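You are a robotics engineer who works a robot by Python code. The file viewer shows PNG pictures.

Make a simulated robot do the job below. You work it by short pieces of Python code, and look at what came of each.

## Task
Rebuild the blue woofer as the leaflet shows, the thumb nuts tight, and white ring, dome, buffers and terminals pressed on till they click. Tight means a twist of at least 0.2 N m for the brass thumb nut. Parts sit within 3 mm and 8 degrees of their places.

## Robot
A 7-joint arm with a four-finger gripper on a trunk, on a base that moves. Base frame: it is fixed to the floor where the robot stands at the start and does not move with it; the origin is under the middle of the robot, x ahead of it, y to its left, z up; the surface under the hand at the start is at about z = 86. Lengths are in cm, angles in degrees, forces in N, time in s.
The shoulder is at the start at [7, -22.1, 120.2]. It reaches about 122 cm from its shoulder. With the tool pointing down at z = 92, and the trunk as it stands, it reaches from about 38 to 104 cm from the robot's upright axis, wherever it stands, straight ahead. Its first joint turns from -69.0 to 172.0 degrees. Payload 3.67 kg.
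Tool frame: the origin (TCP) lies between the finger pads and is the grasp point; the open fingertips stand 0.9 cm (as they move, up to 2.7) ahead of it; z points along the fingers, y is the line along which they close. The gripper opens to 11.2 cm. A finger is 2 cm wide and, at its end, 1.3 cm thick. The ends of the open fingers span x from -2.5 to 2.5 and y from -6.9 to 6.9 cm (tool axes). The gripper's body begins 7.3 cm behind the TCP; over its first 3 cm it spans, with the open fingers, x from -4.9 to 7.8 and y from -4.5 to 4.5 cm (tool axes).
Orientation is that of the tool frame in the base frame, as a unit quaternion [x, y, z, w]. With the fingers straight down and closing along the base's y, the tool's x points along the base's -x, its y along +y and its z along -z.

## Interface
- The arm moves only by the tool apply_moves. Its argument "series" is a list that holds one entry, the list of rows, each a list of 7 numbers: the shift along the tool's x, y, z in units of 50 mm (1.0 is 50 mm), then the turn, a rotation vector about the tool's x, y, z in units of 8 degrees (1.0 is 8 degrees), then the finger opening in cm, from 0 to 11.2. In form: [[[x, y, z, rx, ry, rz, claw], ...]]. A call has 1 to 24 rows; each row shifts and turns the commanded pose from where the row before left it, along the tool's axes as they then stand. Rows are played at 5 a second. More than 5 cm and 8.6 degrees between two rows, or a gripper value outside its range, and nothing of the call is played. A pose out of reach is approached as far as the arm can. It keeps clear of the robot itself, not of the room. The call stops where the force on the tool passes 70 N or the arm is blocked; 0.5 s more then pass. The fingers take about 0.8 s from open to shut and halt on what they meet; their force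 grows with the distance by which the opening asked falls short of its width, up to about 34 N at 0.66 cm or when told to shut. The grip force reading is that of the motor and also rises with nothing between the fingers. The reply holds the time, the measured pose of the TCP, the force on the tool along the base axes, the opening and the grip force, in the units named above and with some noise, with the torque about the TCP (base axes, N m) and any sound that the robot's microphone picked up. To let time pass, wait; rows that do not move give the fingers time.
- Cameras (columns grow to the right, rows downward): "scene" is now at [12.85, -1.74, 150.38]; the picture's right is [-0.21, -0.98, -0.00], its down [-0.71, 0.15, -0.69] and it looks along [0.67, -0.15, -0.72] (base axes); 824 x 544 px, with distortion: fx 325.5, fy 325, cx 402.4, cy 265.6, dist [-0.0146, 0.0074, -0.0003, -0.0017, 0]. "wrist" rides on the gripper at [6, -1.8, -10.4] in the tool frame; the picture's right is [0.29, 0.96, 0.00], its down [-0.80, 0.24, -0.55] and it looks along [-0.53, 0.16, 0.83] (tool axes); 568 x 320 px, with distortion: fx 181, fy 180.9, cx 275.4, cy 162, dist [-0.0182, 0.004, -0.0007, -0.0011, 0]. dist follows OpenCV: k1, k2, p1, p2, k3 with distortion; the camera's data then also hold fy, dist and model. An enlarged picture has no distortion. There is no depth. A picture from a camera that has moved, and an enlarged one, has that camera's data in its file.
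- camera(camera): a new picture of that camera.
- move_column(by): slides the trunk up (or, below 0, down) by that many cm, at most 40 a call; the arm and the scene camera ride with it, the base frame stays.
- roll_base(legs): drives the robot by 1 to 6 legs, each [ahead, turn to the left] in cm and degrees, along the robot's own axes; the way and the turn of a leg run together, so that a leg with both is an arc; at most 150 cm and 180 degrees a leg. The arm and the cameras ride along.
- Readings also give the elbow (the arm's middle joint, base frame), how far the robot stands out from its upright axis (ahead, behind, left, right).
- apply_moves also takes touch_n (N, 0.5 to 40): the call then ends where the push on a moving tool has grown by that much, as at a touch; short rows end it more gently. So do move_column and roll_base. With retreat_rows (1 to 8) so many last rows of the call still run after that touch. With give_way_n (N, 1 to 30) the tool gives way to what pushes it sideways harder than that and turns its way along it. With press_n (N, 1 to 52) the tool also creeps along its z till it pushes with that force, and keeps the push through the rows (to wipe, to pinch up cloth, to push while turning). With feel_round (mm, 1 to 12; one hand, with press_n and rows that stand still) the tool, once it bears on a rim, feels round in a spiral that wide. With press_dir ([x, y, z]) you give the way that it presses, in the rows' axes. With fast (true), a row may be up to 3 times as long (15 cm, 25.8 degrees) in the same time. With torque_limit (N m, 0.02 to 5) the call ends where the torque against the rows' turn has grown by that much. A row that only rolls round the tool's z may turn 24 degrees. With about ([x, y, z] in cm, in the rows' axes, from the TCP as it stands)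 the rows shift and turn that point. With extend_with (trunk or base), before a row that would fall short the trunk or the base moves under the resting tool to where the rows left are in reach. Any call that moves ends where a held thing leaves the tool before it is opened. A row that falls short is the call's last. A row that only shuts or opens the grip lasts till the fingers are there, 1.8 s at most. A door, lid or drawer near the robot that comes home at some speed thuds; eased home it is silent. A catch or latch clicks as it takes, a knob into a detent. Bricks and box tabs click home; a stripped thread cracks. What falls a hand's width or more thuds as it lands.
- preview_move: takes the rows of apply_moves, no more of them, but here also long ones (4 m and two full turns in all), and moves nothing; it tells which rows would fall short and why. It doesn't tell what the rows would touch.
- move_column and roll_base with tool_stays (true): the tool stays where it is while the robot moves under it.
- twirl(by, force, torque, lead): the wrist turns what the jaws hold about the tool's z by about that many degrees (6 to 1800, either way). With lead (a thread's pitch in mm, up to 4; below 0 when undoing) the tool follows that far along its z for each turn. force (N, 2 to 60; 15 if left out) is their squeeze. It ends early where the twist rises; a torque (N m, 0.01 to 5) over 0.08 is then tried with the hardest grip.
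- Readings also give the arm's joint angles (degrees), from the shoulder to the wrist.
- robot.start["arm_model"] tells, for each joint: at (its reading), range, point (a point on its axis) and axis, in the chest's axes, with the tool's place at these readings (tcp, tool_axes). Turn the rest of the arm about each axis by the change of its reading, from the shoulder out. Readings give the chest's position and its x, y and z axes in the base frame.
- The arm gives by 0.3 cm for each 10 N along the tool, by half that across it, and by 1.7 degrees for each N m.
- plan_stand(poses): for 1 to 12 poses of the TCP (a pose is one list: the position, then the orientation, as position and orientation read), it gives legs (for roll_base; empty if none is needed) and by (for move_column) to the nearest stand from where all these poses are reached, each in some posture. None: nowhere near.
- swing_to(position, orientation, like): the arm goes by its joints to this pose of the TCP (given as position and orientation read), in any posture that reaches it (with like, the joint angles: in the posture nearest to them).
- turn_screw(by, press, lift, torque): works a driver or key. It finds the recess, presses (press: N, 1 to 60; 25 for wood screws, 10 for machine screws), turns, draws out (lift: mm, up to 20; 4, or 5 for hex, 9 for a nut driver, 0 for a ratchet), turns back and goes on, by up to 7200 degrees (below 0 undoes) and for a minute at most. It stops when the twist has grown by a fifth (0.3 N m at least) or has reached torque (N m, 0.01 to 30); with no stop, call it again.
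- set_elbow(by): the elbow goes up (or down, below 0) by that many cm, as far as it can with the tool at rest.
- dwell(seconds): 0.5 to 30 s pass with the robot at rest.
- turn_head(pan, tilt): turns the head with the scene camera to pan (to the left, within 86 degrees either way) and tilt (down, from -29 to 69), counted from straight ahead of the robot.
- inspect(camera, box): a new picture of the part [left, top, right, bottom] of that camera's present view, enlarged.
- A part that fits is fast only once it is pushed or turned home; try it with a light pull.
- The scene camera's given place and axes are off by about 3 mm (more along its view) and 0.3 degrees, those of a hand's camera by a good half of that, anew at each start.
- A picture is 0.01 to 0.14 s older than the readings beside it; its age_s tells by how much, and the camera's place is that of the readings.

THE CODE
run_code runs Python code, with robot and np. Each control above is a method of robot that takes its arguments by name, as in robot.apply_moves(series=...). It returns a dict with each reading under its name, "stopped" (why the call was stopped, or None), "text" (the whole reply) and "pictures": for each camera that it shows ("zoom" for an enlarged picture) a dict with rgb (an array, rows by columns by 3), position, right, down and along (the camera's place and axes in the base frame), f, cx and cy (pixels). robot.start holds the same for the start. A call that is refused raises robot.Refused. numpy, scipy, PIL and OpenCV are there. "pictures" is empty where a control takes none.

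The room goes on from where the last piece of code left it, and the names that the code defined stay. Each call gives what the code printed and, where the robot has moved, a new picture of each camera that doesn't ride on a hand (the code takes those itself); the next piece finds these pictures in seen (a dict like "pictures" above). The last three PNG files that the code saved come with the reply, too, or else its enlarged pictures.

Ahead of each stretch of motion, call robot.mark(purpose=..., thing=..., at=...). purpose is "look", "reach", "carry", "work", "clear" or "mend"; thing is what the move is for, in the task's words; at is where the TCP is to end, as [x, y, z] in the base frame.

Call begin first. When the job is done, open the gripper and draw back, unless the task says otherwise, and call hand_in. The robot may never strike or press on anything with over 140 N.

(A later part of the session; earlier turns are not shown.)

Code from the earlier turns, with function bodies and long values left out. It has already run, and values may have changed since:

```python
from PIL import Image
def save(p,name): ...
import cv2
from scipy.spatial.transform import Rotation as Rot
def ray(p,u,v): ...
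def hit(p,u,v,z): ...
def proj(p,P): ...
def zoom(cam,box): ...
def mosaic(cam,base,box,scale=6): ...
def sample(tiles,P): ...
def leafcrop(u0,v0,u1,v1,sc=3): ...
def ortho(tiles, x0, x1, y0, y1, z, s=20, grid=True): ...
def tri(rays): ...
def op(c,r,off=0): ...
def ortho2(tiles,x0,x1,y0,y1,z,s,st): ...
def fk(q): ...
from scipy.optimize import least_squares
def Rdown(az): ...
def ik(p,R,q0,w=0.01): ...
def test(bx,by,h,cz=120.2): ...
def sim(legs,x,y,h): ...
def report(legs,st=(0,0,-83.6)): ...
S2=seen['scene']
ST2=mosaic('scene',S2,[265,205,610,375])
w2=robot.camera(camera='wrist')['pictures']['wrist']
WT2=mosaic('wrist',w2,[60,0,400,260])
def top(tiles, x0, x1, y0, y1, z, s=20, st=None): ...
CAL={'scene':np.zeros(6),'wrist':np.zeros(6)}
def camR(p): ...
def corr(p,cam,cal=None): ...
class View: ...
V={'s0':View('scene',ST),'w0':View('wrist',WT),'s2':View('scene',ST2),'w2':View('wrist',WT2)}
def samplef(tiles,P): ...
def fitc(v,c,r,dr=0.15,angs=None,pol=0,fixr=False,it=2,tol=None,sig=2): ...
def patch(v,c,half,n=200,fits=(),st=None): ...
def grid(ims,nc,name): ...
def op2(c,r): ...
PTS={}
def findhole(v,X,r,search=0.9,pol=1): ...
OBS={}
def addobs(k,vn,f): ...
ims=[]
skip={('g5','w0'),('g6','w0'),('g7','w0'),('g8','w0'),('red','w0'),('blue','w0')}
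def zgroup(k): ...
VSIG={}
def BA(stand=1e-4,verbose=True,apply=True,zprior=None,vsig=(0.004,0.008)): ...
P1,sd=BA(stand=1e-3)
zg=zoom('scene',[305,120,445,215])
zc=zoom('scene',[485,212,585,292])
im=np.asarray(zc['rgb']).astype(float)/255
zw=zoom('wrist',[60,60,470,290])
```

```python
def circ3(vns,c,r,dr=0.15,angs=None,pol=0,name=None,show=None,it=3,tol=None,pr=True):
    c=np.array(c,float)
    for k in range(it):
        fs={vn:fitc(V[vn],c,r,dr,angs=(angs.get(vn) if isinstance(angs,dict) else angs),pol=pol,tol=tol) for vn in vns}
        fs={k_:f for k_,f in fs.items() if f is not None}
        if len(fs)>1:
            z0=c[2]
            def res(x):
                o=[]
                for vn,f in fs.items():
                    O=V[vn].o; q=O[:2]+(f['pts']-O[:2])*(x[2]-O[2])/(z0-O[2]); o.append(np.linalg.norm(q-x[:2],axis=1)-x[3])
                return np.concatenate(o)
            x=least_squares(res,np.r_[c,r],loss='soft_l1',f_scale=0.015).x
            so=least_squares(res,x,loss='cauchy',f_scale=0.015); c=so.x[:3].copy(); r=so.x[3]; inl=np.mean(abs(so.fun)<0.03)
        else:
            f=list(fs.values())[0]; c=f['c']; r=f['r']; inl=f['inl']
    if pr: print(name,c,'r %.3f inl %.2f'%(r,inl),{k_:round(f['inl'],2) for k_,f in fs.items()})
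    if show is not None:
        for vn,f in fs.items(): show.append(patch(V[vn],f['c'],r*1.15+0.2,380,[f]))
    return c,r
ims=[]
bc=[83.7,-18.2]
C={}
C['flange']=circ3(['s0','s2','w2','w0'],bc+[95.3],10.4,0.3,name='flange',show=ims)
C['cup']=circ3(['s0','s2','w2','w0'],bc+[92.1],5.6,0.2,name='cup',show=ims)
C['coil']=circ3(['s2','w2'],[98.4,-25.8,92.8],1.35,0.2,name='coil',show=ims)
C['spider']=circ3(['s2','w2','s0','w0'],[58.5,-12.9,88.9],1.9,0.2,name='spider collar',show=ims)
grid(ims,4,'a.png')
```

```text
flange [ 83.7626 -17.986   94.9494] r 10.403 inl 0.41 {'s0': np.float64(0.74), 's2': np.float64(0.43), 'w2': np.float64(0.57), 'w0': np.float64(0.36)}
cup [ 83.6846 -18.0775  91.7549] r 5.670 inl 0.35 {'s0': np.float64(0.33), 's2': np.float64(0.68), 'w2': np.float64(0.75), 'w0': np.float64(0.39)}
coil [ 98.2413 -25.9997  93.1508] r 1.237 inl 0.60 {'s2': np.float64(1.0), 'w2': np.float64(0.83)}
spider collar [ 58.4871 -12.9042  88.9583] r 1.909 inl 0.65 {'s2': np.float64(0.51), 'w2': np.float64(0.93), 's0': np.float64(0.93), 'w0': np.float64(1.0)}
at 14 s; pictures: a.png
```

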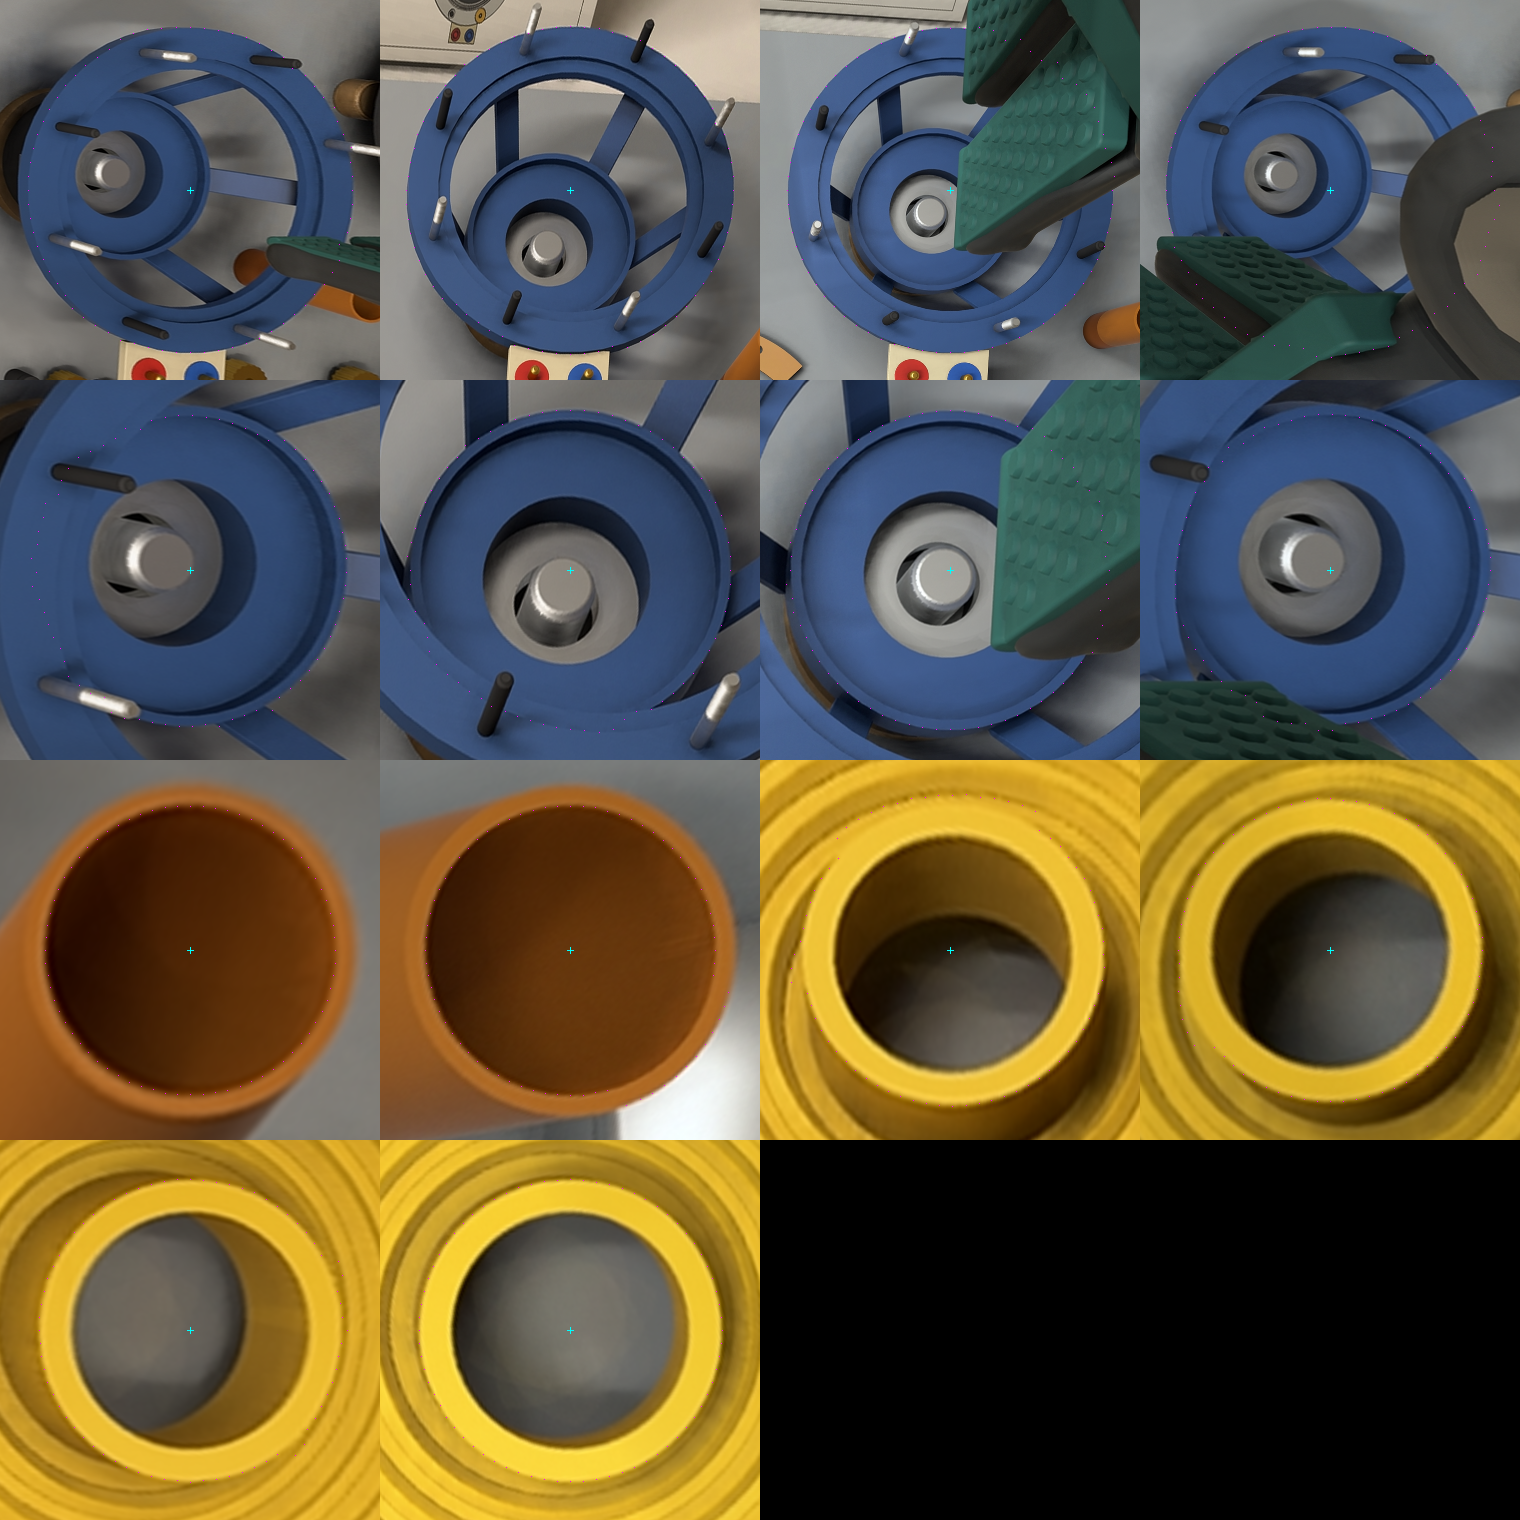

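```python
ims=[]
C['pole']=circ3(['s0','s2','w2','w0'],[83.7,-18.05,91.2],0.83,0.12,name='pole top',show=ims)
C['bore']=circ3(['s0','s2','w2','w0'],[83.7,-18.05,91.4],2.85,0.2,name='bore',show=ims)
C['coil']=circ3(['s2','w2'],C['coil'][0],1.237,0.08,pol=1,name='coil in')
C['spider']=circ3(['s2','w2','s0','w0'],C['spider'][0],1.5,0.15,pol=1,name='spider in')
grid(ims,4,'a.png')
ims=[]
B0=C['pole'][0][:2]
a0=np.degrees(np.arctan2(*(0.5*(PTS['red']+PTS['blue'])[:2]-B0)[::-1])); print('terminal dir',a0)
for i in range(8):
    an=np.radians(a0+22.5+45*i); z=97.6 if i%2==0 else 97.3
    X=np.r_[B0+9.32*np.array([np.cos(an),np.sin(an)]),z]
    for vn in V: ims.append(patch(V[vn],X,0.8,180,[dict(pts=[],c=X)]))
grid(ims,8,'b.png')
```

```text
pole top [ 83.7244 -17.9886  90.9958] r 0.991 inl 0.48 {'s0': np.float64(0.74), 's2': np.float64(0.65), 'w2': np.float64(0.83), 'w0': np.float64(0.74)}
bore [ 83.7373 -18.0053  91.2192] r 2.992 inl 0.53 {'s0': np.float64(0.99), 's2': np.float64(0.96), 'w2': np.float64(0.72), 'w0': np.float64(0.99)}
coil in [ 98.1897 -25.9621  93.0857] r 1.238 inl 0.60 {'s2': np.float64(1.0), 'w2': np.float64(1.0)}
spider in [ 58.4902 -12.9051  88.9776] r 1.489 inl 0.72 {'s2': np.float64(1.0), 'w2': np.float64(1.0), 's0': np.float64(1.0), 'w0': np.float64(1.0)}
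terminal dir -93.52532835689247
at 14 s; pictures: a.png, b.png
```

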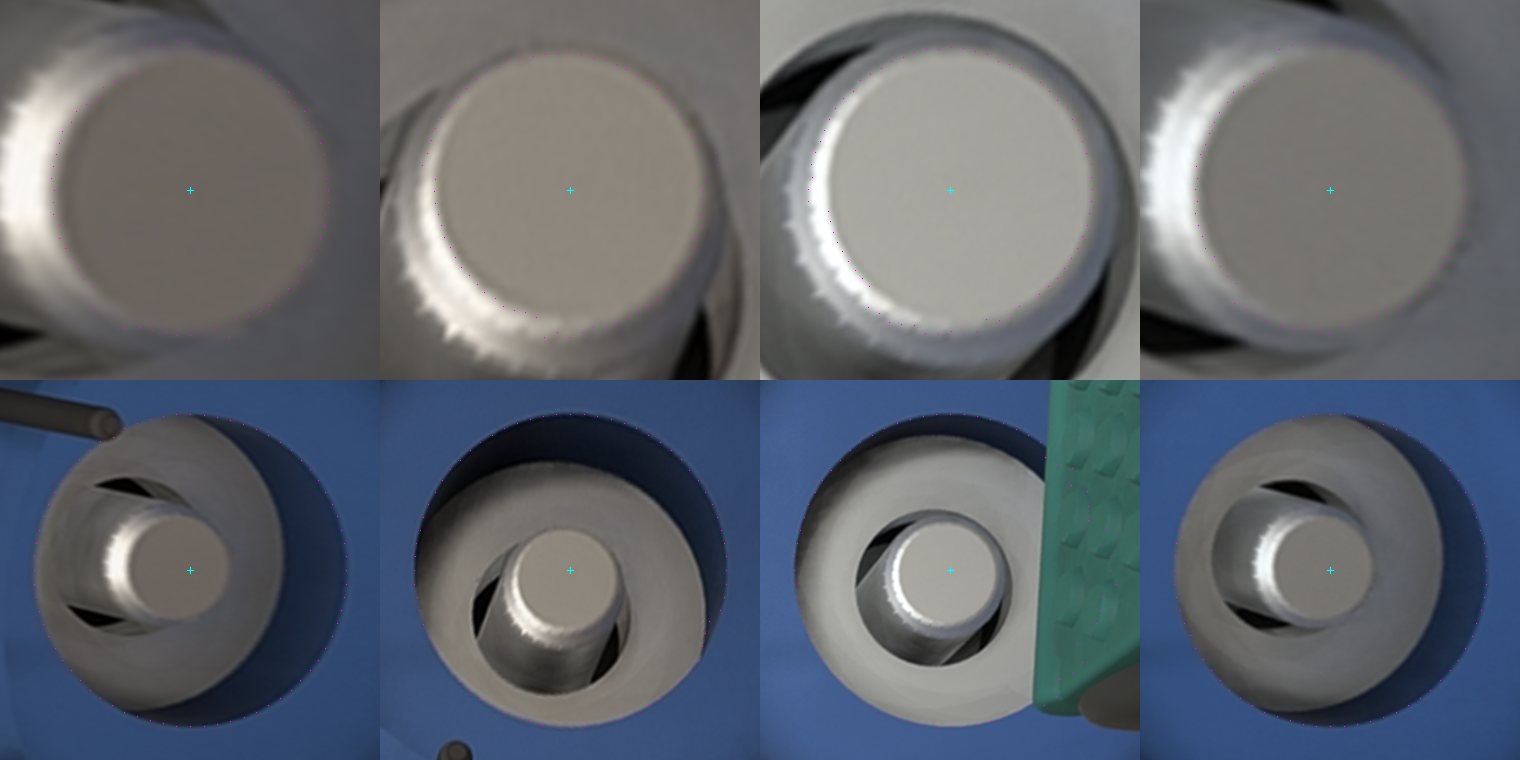

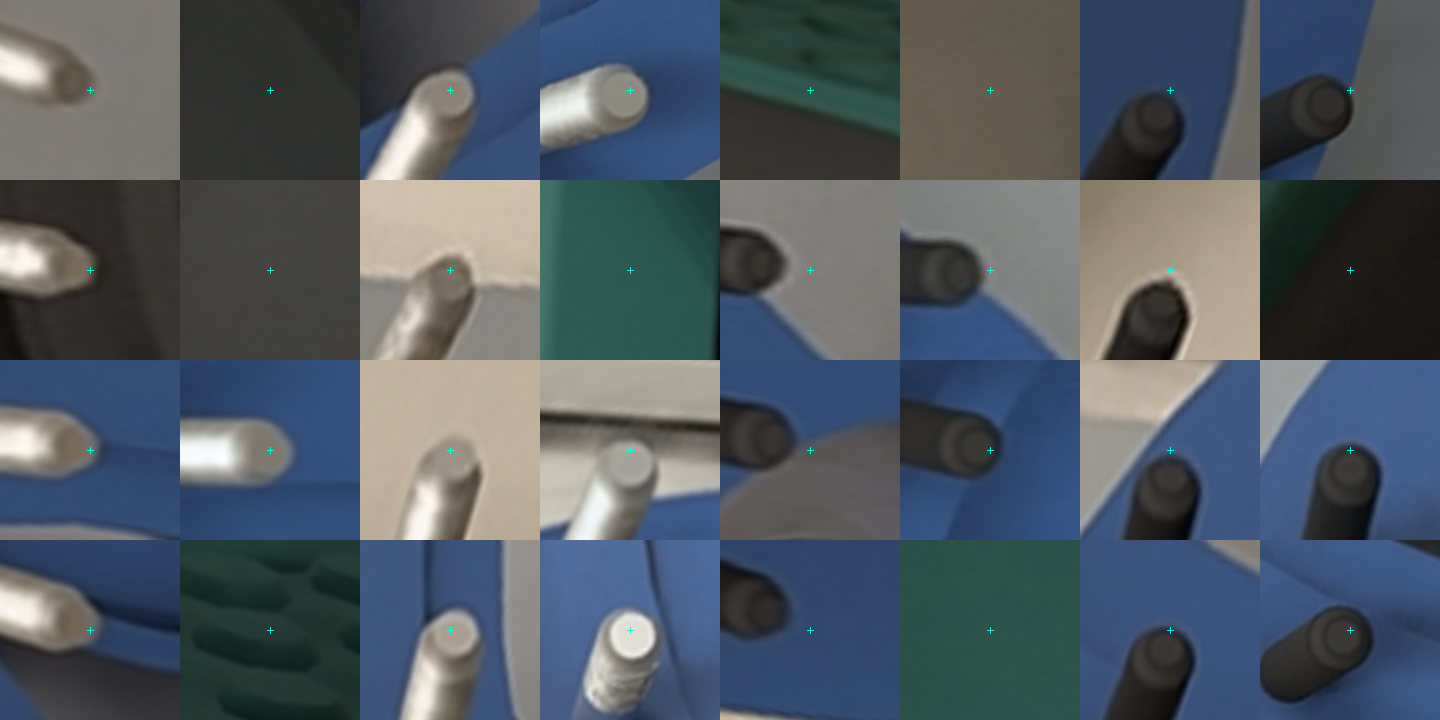

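```python
def addcirc(k,vns,c,r,dr=0.1,pol=0,angs=None,mininl=0.6,show=None,fixr=False):
    PTS.setdefault(k,np.array(c,float))
    for vn in vns:
        f=fitc(V[vn],c,r,dr,pol=pol,angs=(angs.get(vn) if isinstance(angs,dict) else angs),fixr=fixr)
        if f is None: continue
        print(k,vn,f['c'].round(3),'%.3f %.2f'%(f['r'],f['inl']),end=' | ')
        if f['inl']>mininl: addobs(k,vn,f)
        if show is not None: show.append(patch(V[vn],f['c'],r*1.3+0.2,160,[f]))
    print()
ims=[]
addcirc('bore',V,*C['bore']); addcirc('spider',V,*C['spider'],pol=1); addcirc('coil',['s2','w2'],*C['coil'],pol=1)
addcirc('pole',V,*C['pole'],dr=0.07)
vis={0:['s2','w2'],1:['s2','w2'],2:['s2'],3:['s0','w0','s2'],4:['s2','w2'],5:['s0','w0','s2','w2'],6:['s2','w2'],7:['s0','s2','w2']}
for i in range(8):
    an=np.radians(a0+22.5+45*i); z=97.52 if i%2==0 else 96.95
    X=np.r_[B0+9.32*np.array([np.cos(an),np.sin(an)]),z]
    addcirc(('stud%d' if i%2==0 else 'pin%d')%i,vis[i],X,0.2 if i%2==0 else 0.15,dr=0.08,pol=(0 if i%2==0 else -1),show=ims,mininl=0.7)
grid(ims,10,'a.png')
P1,sd=BA(stand=1e-3)
for k in P1: 
    if k[0] not in 'gh': print(k,P1[k],sd[k])
```

```text
bore s0 [ 83.67  -17.956  91.219] 2.995 0.99 | bore w0 [ 83.738 -18.008  91.219] 2.991 1.00 | bore s2 [ 83.771 -17.974  91.219] 2.994 0.97 | bore w2 [ 83.72  -18.036  91.219] 2.992 0.75 | 
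spider s0 [ 58.423 -12.867  88.978] 1.491 1.00 | spider w0 [ 58.494 -12.906  88.978] 1.488 1.00 | spider s2 [ 58.514 -12.873  88.978] 1.487 1.00 | spider w2 [ 58.484 -12.922  88.978] 1.485 1.00 | 
coil s2 [ 98.285 -25.948  93.086] 1.236 1.00 | coil w2 [ 98.185 -25.963  93.086] 1.238 1.00 | 
pole s0 [ 83.702 -17.951  90.996] 0.978 0.72 | pole w0 [ 83.768 -18.024  90.996] 0.956 0.75 | pole s2 [ 83.725 -17.994  90.996] 1.001 0.92 | pole w2 [ 83.662 -18.039  90.996] 0.998 0.93 | 
stud0 s2 [ 86.738 -26.802  97.52 ] 0.254 0.72 | stud0 w2 [ 86.737 -26.829  97.52 ] 0.203 0.74 | 
pin1 s2 [ 92.116 -22.087  96.95 ] 0.242 0.89 | pin1 w2 [ 92.124 -22.097  96.95 ] 0.148 1.00 | 
stud2 s2 [ 92.582 -14.949  97.52 ] 0.197 0.78 | 
pin3 s0 [87.88  -9.606 96.95 ] 0.108 0.72 | pin3 w0 [87.779 -9.655 96.95 ] 0.221 0.96 | pin3 s2 [87.857 -9.641 96.95 ] 0.231 0.97 | 
stud4 s2 [80.744 -9.158 97.52 ] 0.208 0.69 | stud4 w2 [80.67  -9.256 97.52 ] 0.236 0.74 | 
pin5 s0 [ 75.282 -13.876  96.95 ] 0.221 0.99 | pin5 w0 [ 75.372 -13.906  96.95 ] 0.240 0.83 | pin5 s2 [ 75.405 -13.91   96.95 ] 0.238 0.94 | pin5 w2 [ 75.397 -13.877  96.95 ] 0.145 0.96 | 
stud6 s2 [ 74.933 -21.042  97.52 ] 0.266 0.68 | stud6 w2 [ 74.941 -21.039  97.52 ] 0.204 1.00 | 
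pin7 s0 [ 79.687 -26.356  96.95 ] 0.114 0.94 | pin7 s2 [ 79.667 -26.349  96.95 ] 0.244 0.90 | pin7 w2 [ 79.661 -26.363  96.95 ] 0.149 1.00 | 
cost 88.12215552066013 224 scene [ 0.0881  0.0248 -0.0661 -0.0984 -0.2493 -0.0628] wrist [0.0411 0.0635 0.0642 0.1332 0.0037 0.1039] stand [ 0. -0. -0.]
sd [0.126 0.151 0.207 0.024 0.081 0.085 0.052 0.102 0.113 0.033 0.066 0.097 0.001 0.001 0.001]
s0 0.0229/0.069; s2 0.0124/0.025; w0 0.0135/0.041; w2 0.0130/0.037; 
blue [ 84.6822 -30.0854  94.8349] [0.0557 0.0722 0.1951]
bore [ 83.7416 -17.9921  91.1868] [0.0393 0.0347 0.2048]
coil [ 98.2717 -25.9245  93.0194] [0.0942 0.0745 0.2023]
pin1 [ 92.1265 -22.0708  96.9192] [0.0695 0.0561 0.1896]
pin3 [87.8311 -9.6241 96.9179] [0.0505 0.0311 0.1896]
pin5 [ 75.38   -13.8876  96.9168] [0.0143 0.0171 0.1895]
pin7 [ 79.6638 -26.3505  96.9224] [0.0393 0.0573 0.1896]
pole [ 83.7014 -18.0038  90.9925] [0.0398 0.0351 0.2055]
red [ 81.2885 -29.8737  94.8353] [0.048  0.0698 0.1951]
spider [ 58.4831 -12.8992  88.9373] [0.0547 0.0335 0.2102]
stud0 [ 86.7268 -26.8136  97.517 ] [0.0582 0.0639 0.1899]
at 14 s; pictures: a.png
```

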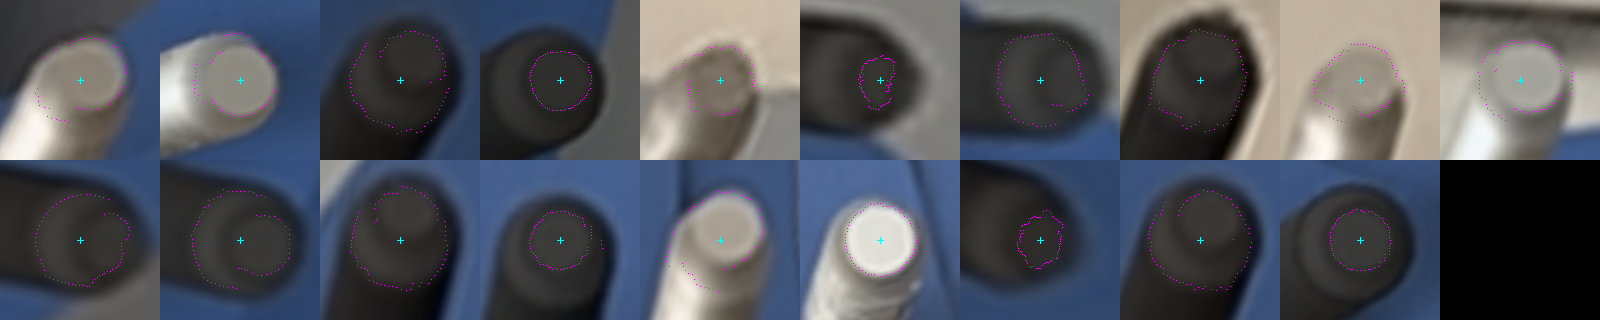

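```python
for key in list(OBS):
    k,v=key
    if k.startswith(('pin','stud','pole')): del OBS[key]
P1,sd=BA(stand=1e-3,vsig=(1e-4,1e-4))
P1,sd=BA(stand=0.3,vsig=(1e-4,1e-4),apply=False)
def resid():
    for (k,v),(d,_) in OBS.items():
        o,R=V[v].pose(); dd=R@d; X=o+dd*(PTS[k][2]-o[2])/dd[2]
        print(k,v,(X-PTS[k])[:2].round(3),end='; ')
resid()
```

```text
cost 161.21848110306664 183 scene [-0.0993  0.1259 -0.229  -0.0737 -0.1174 -0.2038] wrist [0.0069 0.0897 0.0946 0.2404 0.0448 0.119 ] stand [ 0.  0. -0.]
sd [0.128 0.158 0.229 0.027 0.081 0.086 0.054 0.107 0.121 0.042 0.068 0.099 0.001 0.001 0.001]
s0 0.0264/0.050; s2 0.0294/0.071; w0 0.0232/0.034; w2 0.0202/0.061; 
cost 161.00908812399513 183 scene [-0.0651  0.1213 -0.2061 -0.0725 -0.0974 -0.1838] wrist [-0.0356  0.0608  0.0704  0.2407  0.0282  0.1424] stand [ 0.1027  0.0218 -0.0049]
sd [0.143 0.155 0.242 0.027 0.09  0.095 0.113 0.121 0.132 0.043 0.075 0.109 0.197 0.21  0.016]
s0 0.0262/0.050; s2 0.0295/0.072; w0 0.0232/0.034; w2 0.0201/0.061; 
h1 s0 [-0.024  0.023]; h1 w0 [ 0.017 -0.028]; h1 s2 [0.01  0.045]; h1 w2 [-0.01  -0.013]; h2 s0 [-0.007  0.016]; h2 w0 [ 0.018 -0.03 ]; h2 s2 [0.007 0.048]; h2 w2 [-0.011 -0.009]; h3 s0 [0.004 0.001]; h3 w0 [ 0.012 -0.027]; h3 s2 [0.002 0.03 ]; h3 w2 [-0.013  0.003]; h4 s0 [-0.008  0.008]; h4 w0 [ 0.015 -0.032]; h4 s2 [0.003 0.019]; h4 w2 [-0.012  0.004]; h5 s0 [-0.022  0.021]; h5 w0 [ 0.01  -0.027]; h5 s2 [ 0.014 -0.002]; h5 w2 [-0.012  0.004]; h6 s0 [-0.043  0.035]; h6 w0 [ 0.011 -0.013]; h6 s2 [ 0.01  -0.011]; h6 w2 [-0.004 -0.009]; h7 s0 [-0.045  0.035]; h7 w0 [ 0.014 -0.007]; h7 s2 [ 0.004 -0.01 ]; h7 w2 [-0.001 -0.02 ]; h8 s0 [-0.039  0.038]; h8 w0 [ 0.02  -0.024]; h8 s2 [0.002 0.022]; h8 w2 [-0.005 -0.025]; g1 s0 [-0.019  0.013]; g1 w0 [ 0.006 -0.008]; g1 s2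 [ 0.006 -0.004]; g1 w2 [-0.004  0.002]; g2 s0 [-0.008 -0.007]; g2 w0 [ 0.005 -0.009]; g2 s2 [0.002 0.   ]; g2 w2 [-0.001  0.012]; g3 s0 [-0.009  0.011]; g3 w0 [ 0.003 -0.007]; g3 s2 [0.007 0.011]; g3 w2 [-0.005 -0.007]; g4 s0 [ 0.006 -0.006]; g4 w0 [-0.    -0.004]; g4 s2 [0.005 0.009]; g4 w2 [-0.006 -0.   ]; g5 s0 [-0.022  0.013]; g5 s2 [ 0.027 -0.017]; g5 w2 [-0.007  0.001]; g6 s0 [-0.025 -0.008]; g6 s2 [ 0.018 -0.008]; g6 w2 [0.004 0.015]; g7 s0 [-0.006  0.003]; g7 s2 [0.016 0.023]; g7 w2 [-0.011 -0.011]; g8 s0 [ 0.006 -0.011]; g8 s2 [0.013 0.022]; g8 w2 [-0.011 -0.005]; red s0 [-0.008  0.024]; red s2 [0.018 0.023]; red w2 [-0.014 -0.02 ]; blue s0 [-0.015  0.026]; blue s2 [0.028 0.031]; blue w2 [-0.022 -0.022]; bore s0 [-0.005  0.04 ]; bore w0 [-0.006 -0.012]; bore s2 [0.044 0.089]; bore w2 [-0.013 -0.022]; spider s0 [-0.021  0.022]; spider w0 [ 0.017 -0.022]; spider s2 [0.002 0.018]; spider w2 [-0.009 -0.009]; coil s2 [0.084 0.038]; coil w2 [-0.076 -0.007];
at 14 s; pictures: none, as the robot has not moved
```

```python
def BA2(stand=1e-3,vs_s=(1e-4,1e-4),vs_w=(1e-4,1e-4),fsig=1e-6):
    names=sorted({k for k,_ in OBS if sum(1 for kk,_ in OBS if kk==k)>=2}); vs=sorted({v for k,v in OBS if k in names})
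    x0=np.r_[CAL['scene'],CAL['wrist'],0,0,0,np.concatenate([PTS[k] for k in names]),np.zeros(6*len(vs)),0,0]
    npt=len(names); Rn={v:camR(V[v].raw[0]) for v in vs}; Pn={v:np.array(V[v].raw[0]['position']) for v in vs}
    def f(x,det=False):
        cal={'scene':x[:6],'wrist':x[6:12]}; P=dict(zip(names,x[15:15+3*npt].reshape(-1,3))); dv=dict(zip(vs,x[15+3*npt:-2].reshape(-1,6))); res=[]; dd={}; pose={}
        for v in vs:
            c=cal[V[v].cam]+dv[v]; o=Pn[v]+Rn[v]@c[:3]; R=Rn[v]@Rot.from_rotvec(np.radians(c[3:])).as_matrix()
            if v in('s0','w0'):
                Q=Rot.from_euler('z',x[14],degrees=True).as_matrix(); o=Q@o+[x[12],x[13],0]; R=Q@R
            pose[v]=(o,R)
        for (k,v),(d,_) in OBS.items():
            if k not in P: continue
            o,R=pose[v]; q=R.T@(P[k]-o); L=np.linalg.norm(q); s_=1+(x[-2] if V[v].cam=='scene' else x[-1]); d=d*[s_,s_,1]; d=d/np.linalg.norm(d); e=(q/L-d)*L
            res.append(e/0.007); dd[(k,v)]=np.linalg.norm(e)
        res+= [x[:3]/0.25,x[3:6]/0.25,x[6:9]/0.15,x[9:12]/0.15,x[12:15]/stand,x[-2:]/fsig]
        for v in vs: res.append(dv[v]/np.repeat(vs_s if V[v].cam=='scene' else vs_w,3))
        G={}
        for k in names:
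            if zgroup(k): G.setdefault(zgroup(k),[]).append(P[k][2])
        for g,zs in G.items(): res.append((np.array(zs)-np.mean(zs))/0.005)
        if det: return dd,P,dv
        return np.concatenate(res)
    s=least_squares(f,x0,x_scale='jac'); dd,P,dv=f(s.x,True)
    print('cost %.1f'%s.cost,s.x[:15].round(3),s.x[-2:],'g1',P['g1'],'coil',P['coil'],'bore',P['bore']); print({k:v.round(3) for k,v in dv.items()})
BA2(); BA2(fsig=0.01); BA2(vs_s=(0.05,0.1)); BA2(vs_w=(0.05,0.1)); BA2(vs_s=(0.05,0.1),vs_w=(0.05,0.1))
```

```text
cost 456.7 [-0.179 -0.001 -0.    -0.072 -0.079 -0.165  0.036  0.192  0.137  0.264 -0.029  0.142  0.    -0.    -0.   ] [ 0. -0.] g1 [ 56.3222 -26.4888  88.0864] coil [ 98.1871 -25.9152  93.194 ] bore [ 83.7154 -17.9695  91.2727]
{'s0': array([ 0., -0.,  0.,  0.,  0., -0.]), 's2': array([-0.,  0., -0., -0., -0.,  0.]), 'w0': array([ 0., -0.,  0.,  0.,  0.,  0.]), 'w2': array([-0.,  0., -0., -0., -0., -0.])}
cost 440.1 [-0.17   0.125  0.165 -0.067 -0.076 -0.163  0.067  0.094  0.003  0.224 -0.031  0.133  0.     0.    -0.   ] [ 0.0042 -0.0031] g1 [ 56.2672 -26.5382  87.9234] coil [ 98.2559 -25.977   93.0632] bore [ 83.7479 -17.9904  91.1202]
{'s0': array([ 0., -0.,  0.,  0.,  0., -0.]), 's2': array([-0.,  0., -0., -0., -0.,  0.]), 'w0': array([ 0., -0.,  0.,  0.,  0.,  0.]), 'w2': array([-0.,  0., -0., -0., -0., -0.])}
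cost 19.1 [ 0.129  0.057 -0.026 -0.059 -0.247 -0.01  -0.001  0.069  0.039  0.127  0.029  0.14   0.    -0.     0.   ] [-0. -0.] g1 [ 56.2947 -26.5356  88.0358] coil [ 98.28   -25.9452  92.9984] bore [ 83.7415 -18.0253  91.2175]
{'s0': array([-0.019, -0.048,  0.033, -0.003,  0.015, -0.017]), 's2': array([ 0.024,  0.051, -0.034, -0.006, -0.055,  0.016]), 'w0': array([ 0., -0.,  0.,  0.,  0.,  0.]), 'w2': array([-0.,  0., -0., -0., -0., -0.])}
cost 14.6 [ 0.079  0.062 -0.036 -0.052 -0.276 -0.032  0.07   0.107  0.065  0.107  0.003  0.079  0.     0.    -0.   ] [ 0. -0.] g1 [ 56.2788 -26.4428  88.0138] coil [ 98.2933 -25.8351  93.0041] bore [ 83.7347 -17.9143  91.2044]
{'s0': array([ 0., -0., -0.,  0.,  0.,  0.]), 's2': array([ 0.,  0.,  0., -0., -0., -0.]), 'w0': array([ 0.031, -0.053, -0.011,  0.006,  0.035,  0.035]), 'w2': array([-0.023,  0.064,  0.018,  0.041, -0.033,  0.001])}
cost 12.7 [ 0.099  0.049 -0.022 -0.055 -0.249 -0.025  0.053  0.086  0.05   0.108 -0.006  0.084  0.    -0.    -0.   ] [ 0. -0.] g1 [ 56.2845 -26.4935  88.0445] coil [ 98.2713 -25.8941  93.0256] bore [ 83.7262 -17.9744  91.228 ]
{'s0': array([-0.006, -0.031,  0.017, -0.008,  0.002, -0.012]), 's2': array([ 0.01 ,  0.033, -0.018, -0.001, -0.042,  0.008]), 'w0': array([ 0.009, -0.035,  0.003,  0.011,  0.014,  0.024]), 'w2': array([-0.003,  0.044,  0.003,  0.037, -0.016,  0.013])}
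at 14 s; pictures: none, as the robot has not moved
```

```python
for i in range(6):
    r=robot.dwell(seconds=0.5)
    p=robot.camera(camera='wrist')['pictures']['wrist']; s_=robot.camera(camera='scene')['pictures']['scene']
    print(r['t'],r['position'],r['orientation'],r['wrist_force'],'|',p['position'],p['along'],p['right'],'|',s_['position'],s_['along'])
print(r['text'])
```

```text
14.9 [69.63, -25.72, 119.74] [-0.687, 0.726, 0.0, 0.0] [0.8, 0.5, -0.5] | [ 71.18 -31.91 130.24] [-0.1298  0.5397 -0.8319] [-0.9721 -0.2343 -0.0004] | [ 61.94 -70.71 150.38] [ 0.1839  0.6637 -0.7251]
15.4 [69.68, -25.75, 119.77] [-0.687, 0.726, 0.0, 0.0] [-0.7, -0.6, -0.6] | [ 71.17 -31.92 130.24] [-0.1297  0.5396 -0.8319] [-0.9722 -0.2342 -0.0004] | [ 61.92 -70.71 150.38] [ 0.184   0.6636 -0.7251]
16.0 [69.67, -25.75, 119.77] [-0.687, 0.726, 0.0, 0.0] [0.4, 0.7, -0.3] | [ 71.19 -31.73 130.26] [-0.129   0.5382 -0.8328] [-0.9721 -0.2345 -0.0009] | [ 61.92 -70.71 150.38] [ 0.184   0.6637 -0.7251]
16.5 [69.67, -25.75, 119.77] [-0.687, 0.726, 0.0, 0.0] [-0.6, -0.3, 0.1] | [ 71.19 -31.73 130.26] [-0.129   0.5382 -0.8328] [-0.9721 -0.2345 -0.001 ] | [ 61.92 -70.71 150.38] [ 0.184   0.6637 -0.725 ]
17.0 [69.67, -25.75, 119.77] [-0.687, 0.726, 0.0, 0.0] [-0.2, 0.9, 0.8] | [ 71.19 -31.73 130.26] [-0.129   0.5382 -0.8328] [-0.9721 -0.2345 -0.001 ] | [ 61.92 -70.71 150.38] [ 0.184   0.6637 -0.725 ]
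17.5 [69.67, -25.75, 119.77] [-0.687, 0.726, 0.0, 0.0] [-0.4, -0.1, -1.2] | [ 71.19 -31.73 130.26] [-0.129   0.5382 -0.8328] [-0.9721 -0.2345 -0.001 ] | [ 61.92 -70.71 150.38] [ 0.184   0.6637 -0.725 ]
t: 17.5
position: [69.67, -25.75, 119.77]
orientation: [-0.687, 0.726, 0.0, 0.0]
wrist_force: [-0.4, -0.1, -1.2]
mean force: [0.1, -0.23, -0.03]
torque: [0.01, 0.05, -0.02]
grip_width: 11.19
grasp_force: 0.1
joint angles: [166.6, 2.3, 20.3, 118.3, -8.8, -50.1, 25.0]
elbow: [83.27, -62.42, 170.14]
trunk travel left (down, up): [-65.0, 19.0]
robot x, y, heading: [59.34, -83.41, 86.8]
stands out: [64.9, 28.0, 30.0, 30.8]
chest position: [59.6, -83.39, 120.18]
chest axes: [[0.0556, 0.9985, -0.0001], [-0.9985, 0.0556, 0.0002], [0.0002, 0.0001, 1.0]]
head pan, tilt: [-12.3, 46.5]
at 17 s; pictures: scene
```

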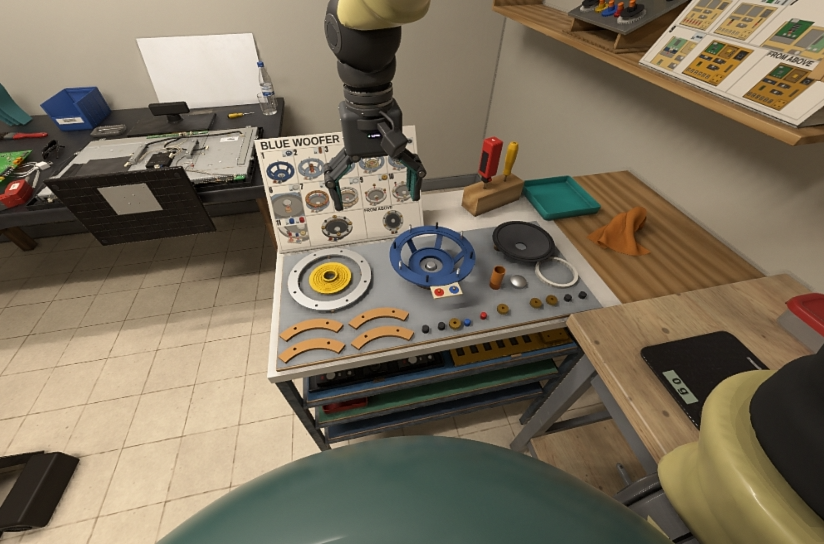

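```python
WT3=mosaic('wrist',w2,[60,0,400,260]); ST3=mosaic('scene',S2,[265,205,610,375])
def shift(a,b):
    A=cv2.cvtColor(np.asarray(a['rgb']).astype(np.uint8),cv2.COLOR_RGB2GRAY).astype(np.float32); B=cv2.cvtColor(np.asarray(b['rgb']).astype(np.uint8),cv2.COLOR_RGB2GRAY).astype(np.float32)
    return np.round(cv2.phaseCorrelate(A,B,cv2.createHanningWindow(A.shape[::-1],cv2.CV_32F))[0],2)
print([tuple(shift(a_,b_)) for a_,b_ in zip(WT2,WT3)])
print([tuple(shift(a_,b_)) for a_,b_ in zip(ST2,ST3)])
V['w3']=View('wrist',WT3); V['s3']=View('scene',ST3)
for k in ['h1','h5','g1','g8','red']:
    print(k,[ (vn,findhole(V[vn],PTS[k],1.1 if k=='red' else 0.35)['c'][:2].round(3)) for vn in ('w2','w3','s2','s3')])
```

```text
[(np.float64(-3.66), np.float64(-2.29)), (np.float64(-3.51), np.float64(-1.74)), (np.float64(-0.07), np.float64(0.06)), (np.float64(-0.06), np.float64(-0.23)), (np.float64(-0.42), np.float64(-0.39)), (np.float64(-0.06), np.float64(-0.02)), (np.float64(-3.0), np.float64(-2.11)), (np.float64(-3.08), np.float64(-1.63)), (np.float64(-0.68), np.float64(-0.28)), (np.float64(-0.31), np.float64(-0.35)), (np.float64(-0.31), np.float64(-0.11)), (np.float64(0.02), np.float64(-0.03)), (np.float64(-2.66), np.float64(-1.73)), (np.float64(-2.37), np.float64(-1.37)), (np.float64(-2.16), np.float64(-1.04)), (np.float64(-2.11), np.float64(-0.97)), (np.float64(-1.95), np.float64(-0.27)), (np.float64(-1.3), np.float64(0.34)), (np.float64(-1.96), np.float64(-1.19)), (np.float64(-1.82), np.float64(-1.02)), (np.float64(-1.85), np.float64(-0.83)), (np.float64(-1.92), np.float64(-0.32)), (np.float64(-1.82), np.float64(-0.17)), (np.float64(-1.93), np.float64(-0.17)), (np.float64(-1.28), np.float64(-0.6)), (np.float64(-1.65), np.float64(-0.73)), (np.float64(-1.7), np.float64(-0.57)),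 (np.float64(-1.5), np.float64(-0.61)), (np.float64(-0.53), np.float64(-0.05)), (np.float64(-0.67), np.float64(0.07))]
[(np.float64(1.75), np.float64(-0.67)), (np.float64(1.68), np.float64(-0.6)), (np.float64(1.31), np.float64(-0.26)), (np.float64(1.8), np.float64(0.01)), (np.float64(1.77), np.float64(0.05)), (np.float64(1.5), np.float64(0.07)), (np.float64(1.81), np.float64(0.24)), (np.float64(1.85), np.float64(0.67)), (np.float64(1.54), np.float64(0.51))]
h1 [('w2', array([67.282, -9.89 ])), ('w3', array([67.348, -9.782])), ('s2', array([67.302, -9.832])), ('s3', array([67.305, -9.834]))]
h5 [('w2', array([ 49.615, -15.945])), ('w3', array([ 49.696, -15.834])), ('s2', array([ 49.642, -15.949])), ('s3', array([ 49.649, -15.944]))]
g1 [('w2', array([ 56.264, -26.57 ])), ('w3', array([ 56.333, -26.455])), ('s2', array([ 56.274, -26.575])), ('s3', array([ 56.279, -26.571]))]
g8 [('w2', array([ 71.155, -32.715])), ('w3', array([ 71.223, -32.6  ])), ('s2', array([ 71.179, -32.688])), ('s3', array([ 71.185, -32.685]))]
red [('w2', array([ 81.297, -29.915])), ('w3', array([ 81.367, -29.786])), ('s2', array([ 81.329, -29.872])), ('s3', array([ 81.332, -29.871]))]
at 17 s; pictures: 155_zoom.png, 156_zoom.png, 157_zoom.png
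```

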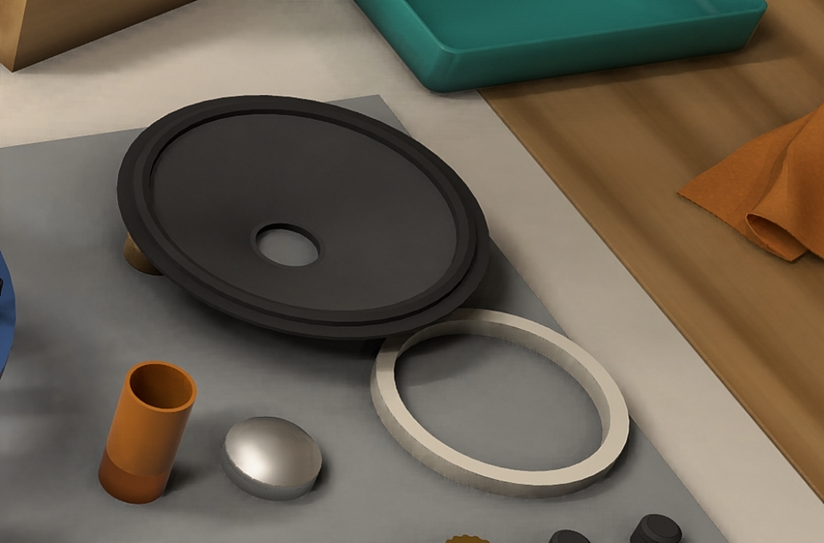

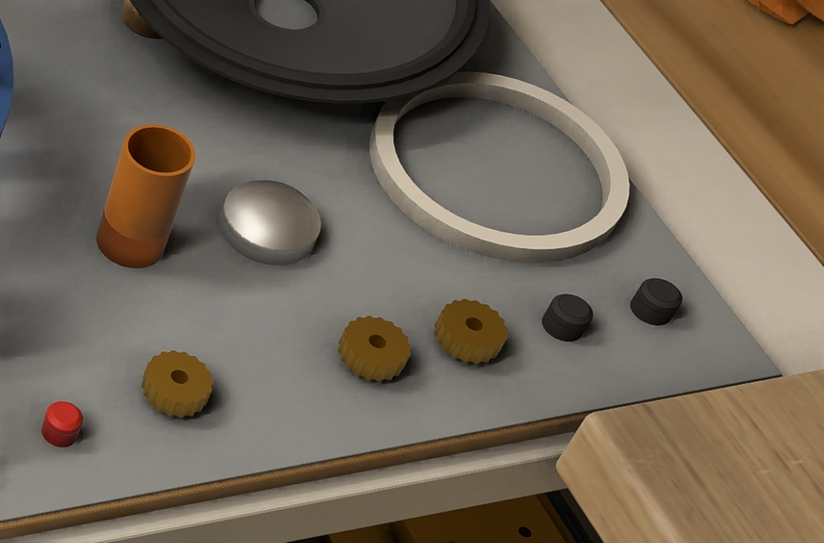

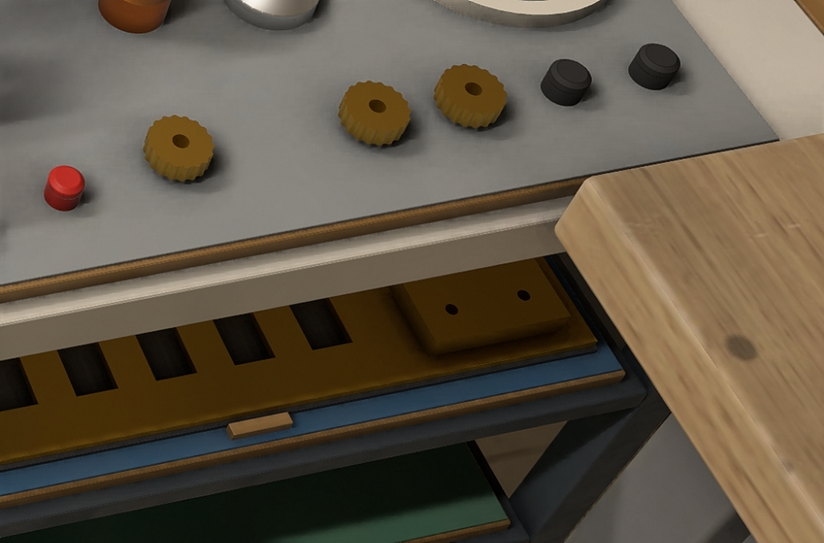

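```python
for k in list(PTS)[:16]+['red','blue']:
    for vn in ('w3','s3'):
        f=findhole(V[vn],PTS[k],1.1 if k in('red','blue') else 0.35)
        if f is not None and f['inl']>0.6: addobs(k,vn,f)
addcirc('bore',['w3','s3'],*C['bore']); addcirc('spider',['w3','s3'],*C['spider'],pol=1); addcirc('coil',['s3','w3'],*C['coil'],pol=1)
# views with their own pose offset
class View:
    def __init__(s,cam,tiles): s.cam=cam; s.raw=tiles; s.dv=np.zeros(6)
    @property
    def t(s): return [corr(p,s.cam,CAL[s.cam]+s.dv) for p in s.raw]
    @property
    def o(s): return s.pose()[0]
    def local(s,X):
        o,R=s.pose(); d=R.T@(np.array(X)-o); return d/np.linalg.norm(d)
    def pose(s):
        p=corr(s.raw[0],s.cam,CAL[s.cam]+s.dv); return p['position'],camR(p)
V={k:View(v.cam,v.raw) for k,v in V.items()}
def BA(verbose=True):
    names=sorted({k for k,_ in OBS if sum(1 for kk,_ in OBS if kk==k)>=2}); vs=sorted({v for k,v in OBS if k in names})
    x0=np.r_[CAL['scene'],CAL['wrist'],np.concatenate([PTS[k] for k in names]),np.concatenate([V[v].dv for v in vs])]
    npt=len(names); Rn={v:camR(V[v].raw[0]) for v in vs}; Pn={v:np.array(V[v].raw[0]['position']) for v in vs}
    ob=[(k,v,d) for (k,v),(d,_) in OBS.items() if k in names]
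    ik_=np.array([names.index(k) for k,v,d in ob]); iv=np.array([vs.index(v) for k,v,d in ob]); Dd=np.array([d for k,v,d in ob])
    G={}
    for i,k in enumerate(names):
        if zgroup(k): G.setdefault(zgroup(k),[]).append(i)
    sg=np.array([np.repeat((0.005,0.005) if V[v].cam=='scene' else (0.07,0.06),3) for v in vs])
    RN=np.array([Rn[v] for v in vs]); PN=np.array([Pn[v] for v in vs]); isw=np.array([V[v].cam=='wrist' for v in vs])
    def f(x,det=False):
        P=x[12:12+3*npt].reshape(-1,3); dv=x[12+3*npt:].reshape(-1,6); c=np.where(isw[:,None],x[6:12],x[:6])+dv
        o=PN+np.einsum('vij,vj->vi',RN,c[:,:3]); R=RN@Rot.from_rotvec(np.radians(c[:,3:])).as_matrix()
        q=np.einsum('nji,nj->ni',R[iv],P[ik_]-o[iv]); L=np.linalg.norm(q,axis=1,keepdims=True); e=q-Dd*L
        if det: return np.linalg.norm(e,axis=1),P,dv
        res=[(e/0.007).ravel(),x[:3]/0.25,x[3:6]/0.25,x[6:9]/0.15,x[9:12]/0.15,(dv/sg).ravel()]
        for g,ii in G.items(): res.append((P[ii,2]-P[ii,2].mean())/0.005)
        return np.concatenate(res)
    s=least_squares(f,x0,loss='soft_l1',f_scale=2.5,x_scale='jac'); e,P,dv=f(s.x,True)
    sd=np.sqrt(np.diag(np.linalg.inv(s.jac.T@s.jac)))
    CAL['scene']=s.x[:6].copy(); CAL['wrist']=s.x[6:12].copy(); PTS.update(dict(zip(names,P.copy())))
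    for v,d in zip(vs,dv): V[v].dv=d.copy()
    if verbose:
        print('cost %.1f'%s.cost,CAL,'sd',sd[:12].round(3))
        for i,v in enumerate(vs): print(v,'rms %.4f max %.3f'%(np.sqrt(np.mean(e[iv==i]**2)),e[iv==i].max()),dv[i].round(3))
BA()
for k in ('bore','coil','spider','g1','h1','red','blue'): print(k,PTS[k])
ims=[]
C['ringin']=circ3(['s3'],[115.6,-26.6,88.2],4.1,0.4,name='ring in',show=ims)
C['conehole']=circ3(['s3','s0','w3'],[112.3,-14.7,87.6],1.5,0.3,name='cone hole',show=ims)
C['coneout']=circ3(['s3','s0'],[112.1,-14.6,90.4],8.3,0.4,name='cone out',show=ims)
ims.append(patch(V['s0'],[115.6,-26.6,88.2],6,380))
grid(ims,4,'a.png')
```

```text
bore w3 [ 83.77  -17.951  91.219] 2.986 0.83 | bore s3 [ 83.766 -18.04   91.219] 2.998 0.96 | 
spider w3 [ 58.578 -12.891  88.978] 1.479 1.00 | spider s3 [ 58.481 -13.047  88.978] 1.486 1.00 | 
coil s3 [ 98.342 -25.964  93.086] 1.241 1.00 | coil w3 [ 98.268 -25.847  93.086] 1.238 1.00 | 
cost 19.9 {'scene': array([ 0.0864,  0.0359, -0.006 , -0.0525, -0.2839, -0.0406]), 'wrist': array([0.078 , 0.086 , 0.0481, 0.1023, 0.0002, 0.0845])} sd [0.124 0.153 0.206 0.013 0.079 0.083 0.062 0.105 0.114 0.04  0.07  0.097]
s0 rms 0.0046 max 0.009 [ 0.    -0.001 -0.     0.     0.001  0.   ]
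s2 rms 0.0030 max 0.007 [ 0.001 -0.     0.001  0.     0.001  0.   ]
s3 rms 0.0027 max 0.007 [-0.001  0.001 -0.001 -0.001 -0.002 -0.001]
w0 rms 0.0035 max 0.008 [ 0.035 -0.033  0.011 -0.003  0.017  0.008]
w2 rms 0.0036 max 0.010 [-0.04   0.104  0.037  0.054 -0.024 -0.012]
w3 rms 0.0037 max 0.009 [ 0.022 -0.039 -0.038 -0.032  0.007  0.017]
bore [ 83.7287 -17.9087  91.2379]
coil [ 98.2811 -25.8205  93.0352]
spider [ 58.4841 -12.8262  89.0014]
g1 [ 56.2923 -26.4358  88.0484]
h1 [67.2873 -9.8059 88.5636]
red [ 81.2856 -29.7821  94.8637]
blue [ 84.6804 -29.9934  94.8626]
ring in [115.4573 -26.3502  88.2   ] r 4.484 inl 0.92 {'s3': np.float64(0.92)}
cone hole [111.753  -14.842   87.6223] r 1.495 inl 0.81 {'s3': np.float64(0.83), 's0': np.float64(0.85), 'w3': np.float64(0.76)}
cone out [111.8149 -14.7591  90.2425] r 7.845 inl 0.38 {'s3': np.float64(0.36), 's0': np.float64(0.4)}
at 17 s; pictures: a.png
```

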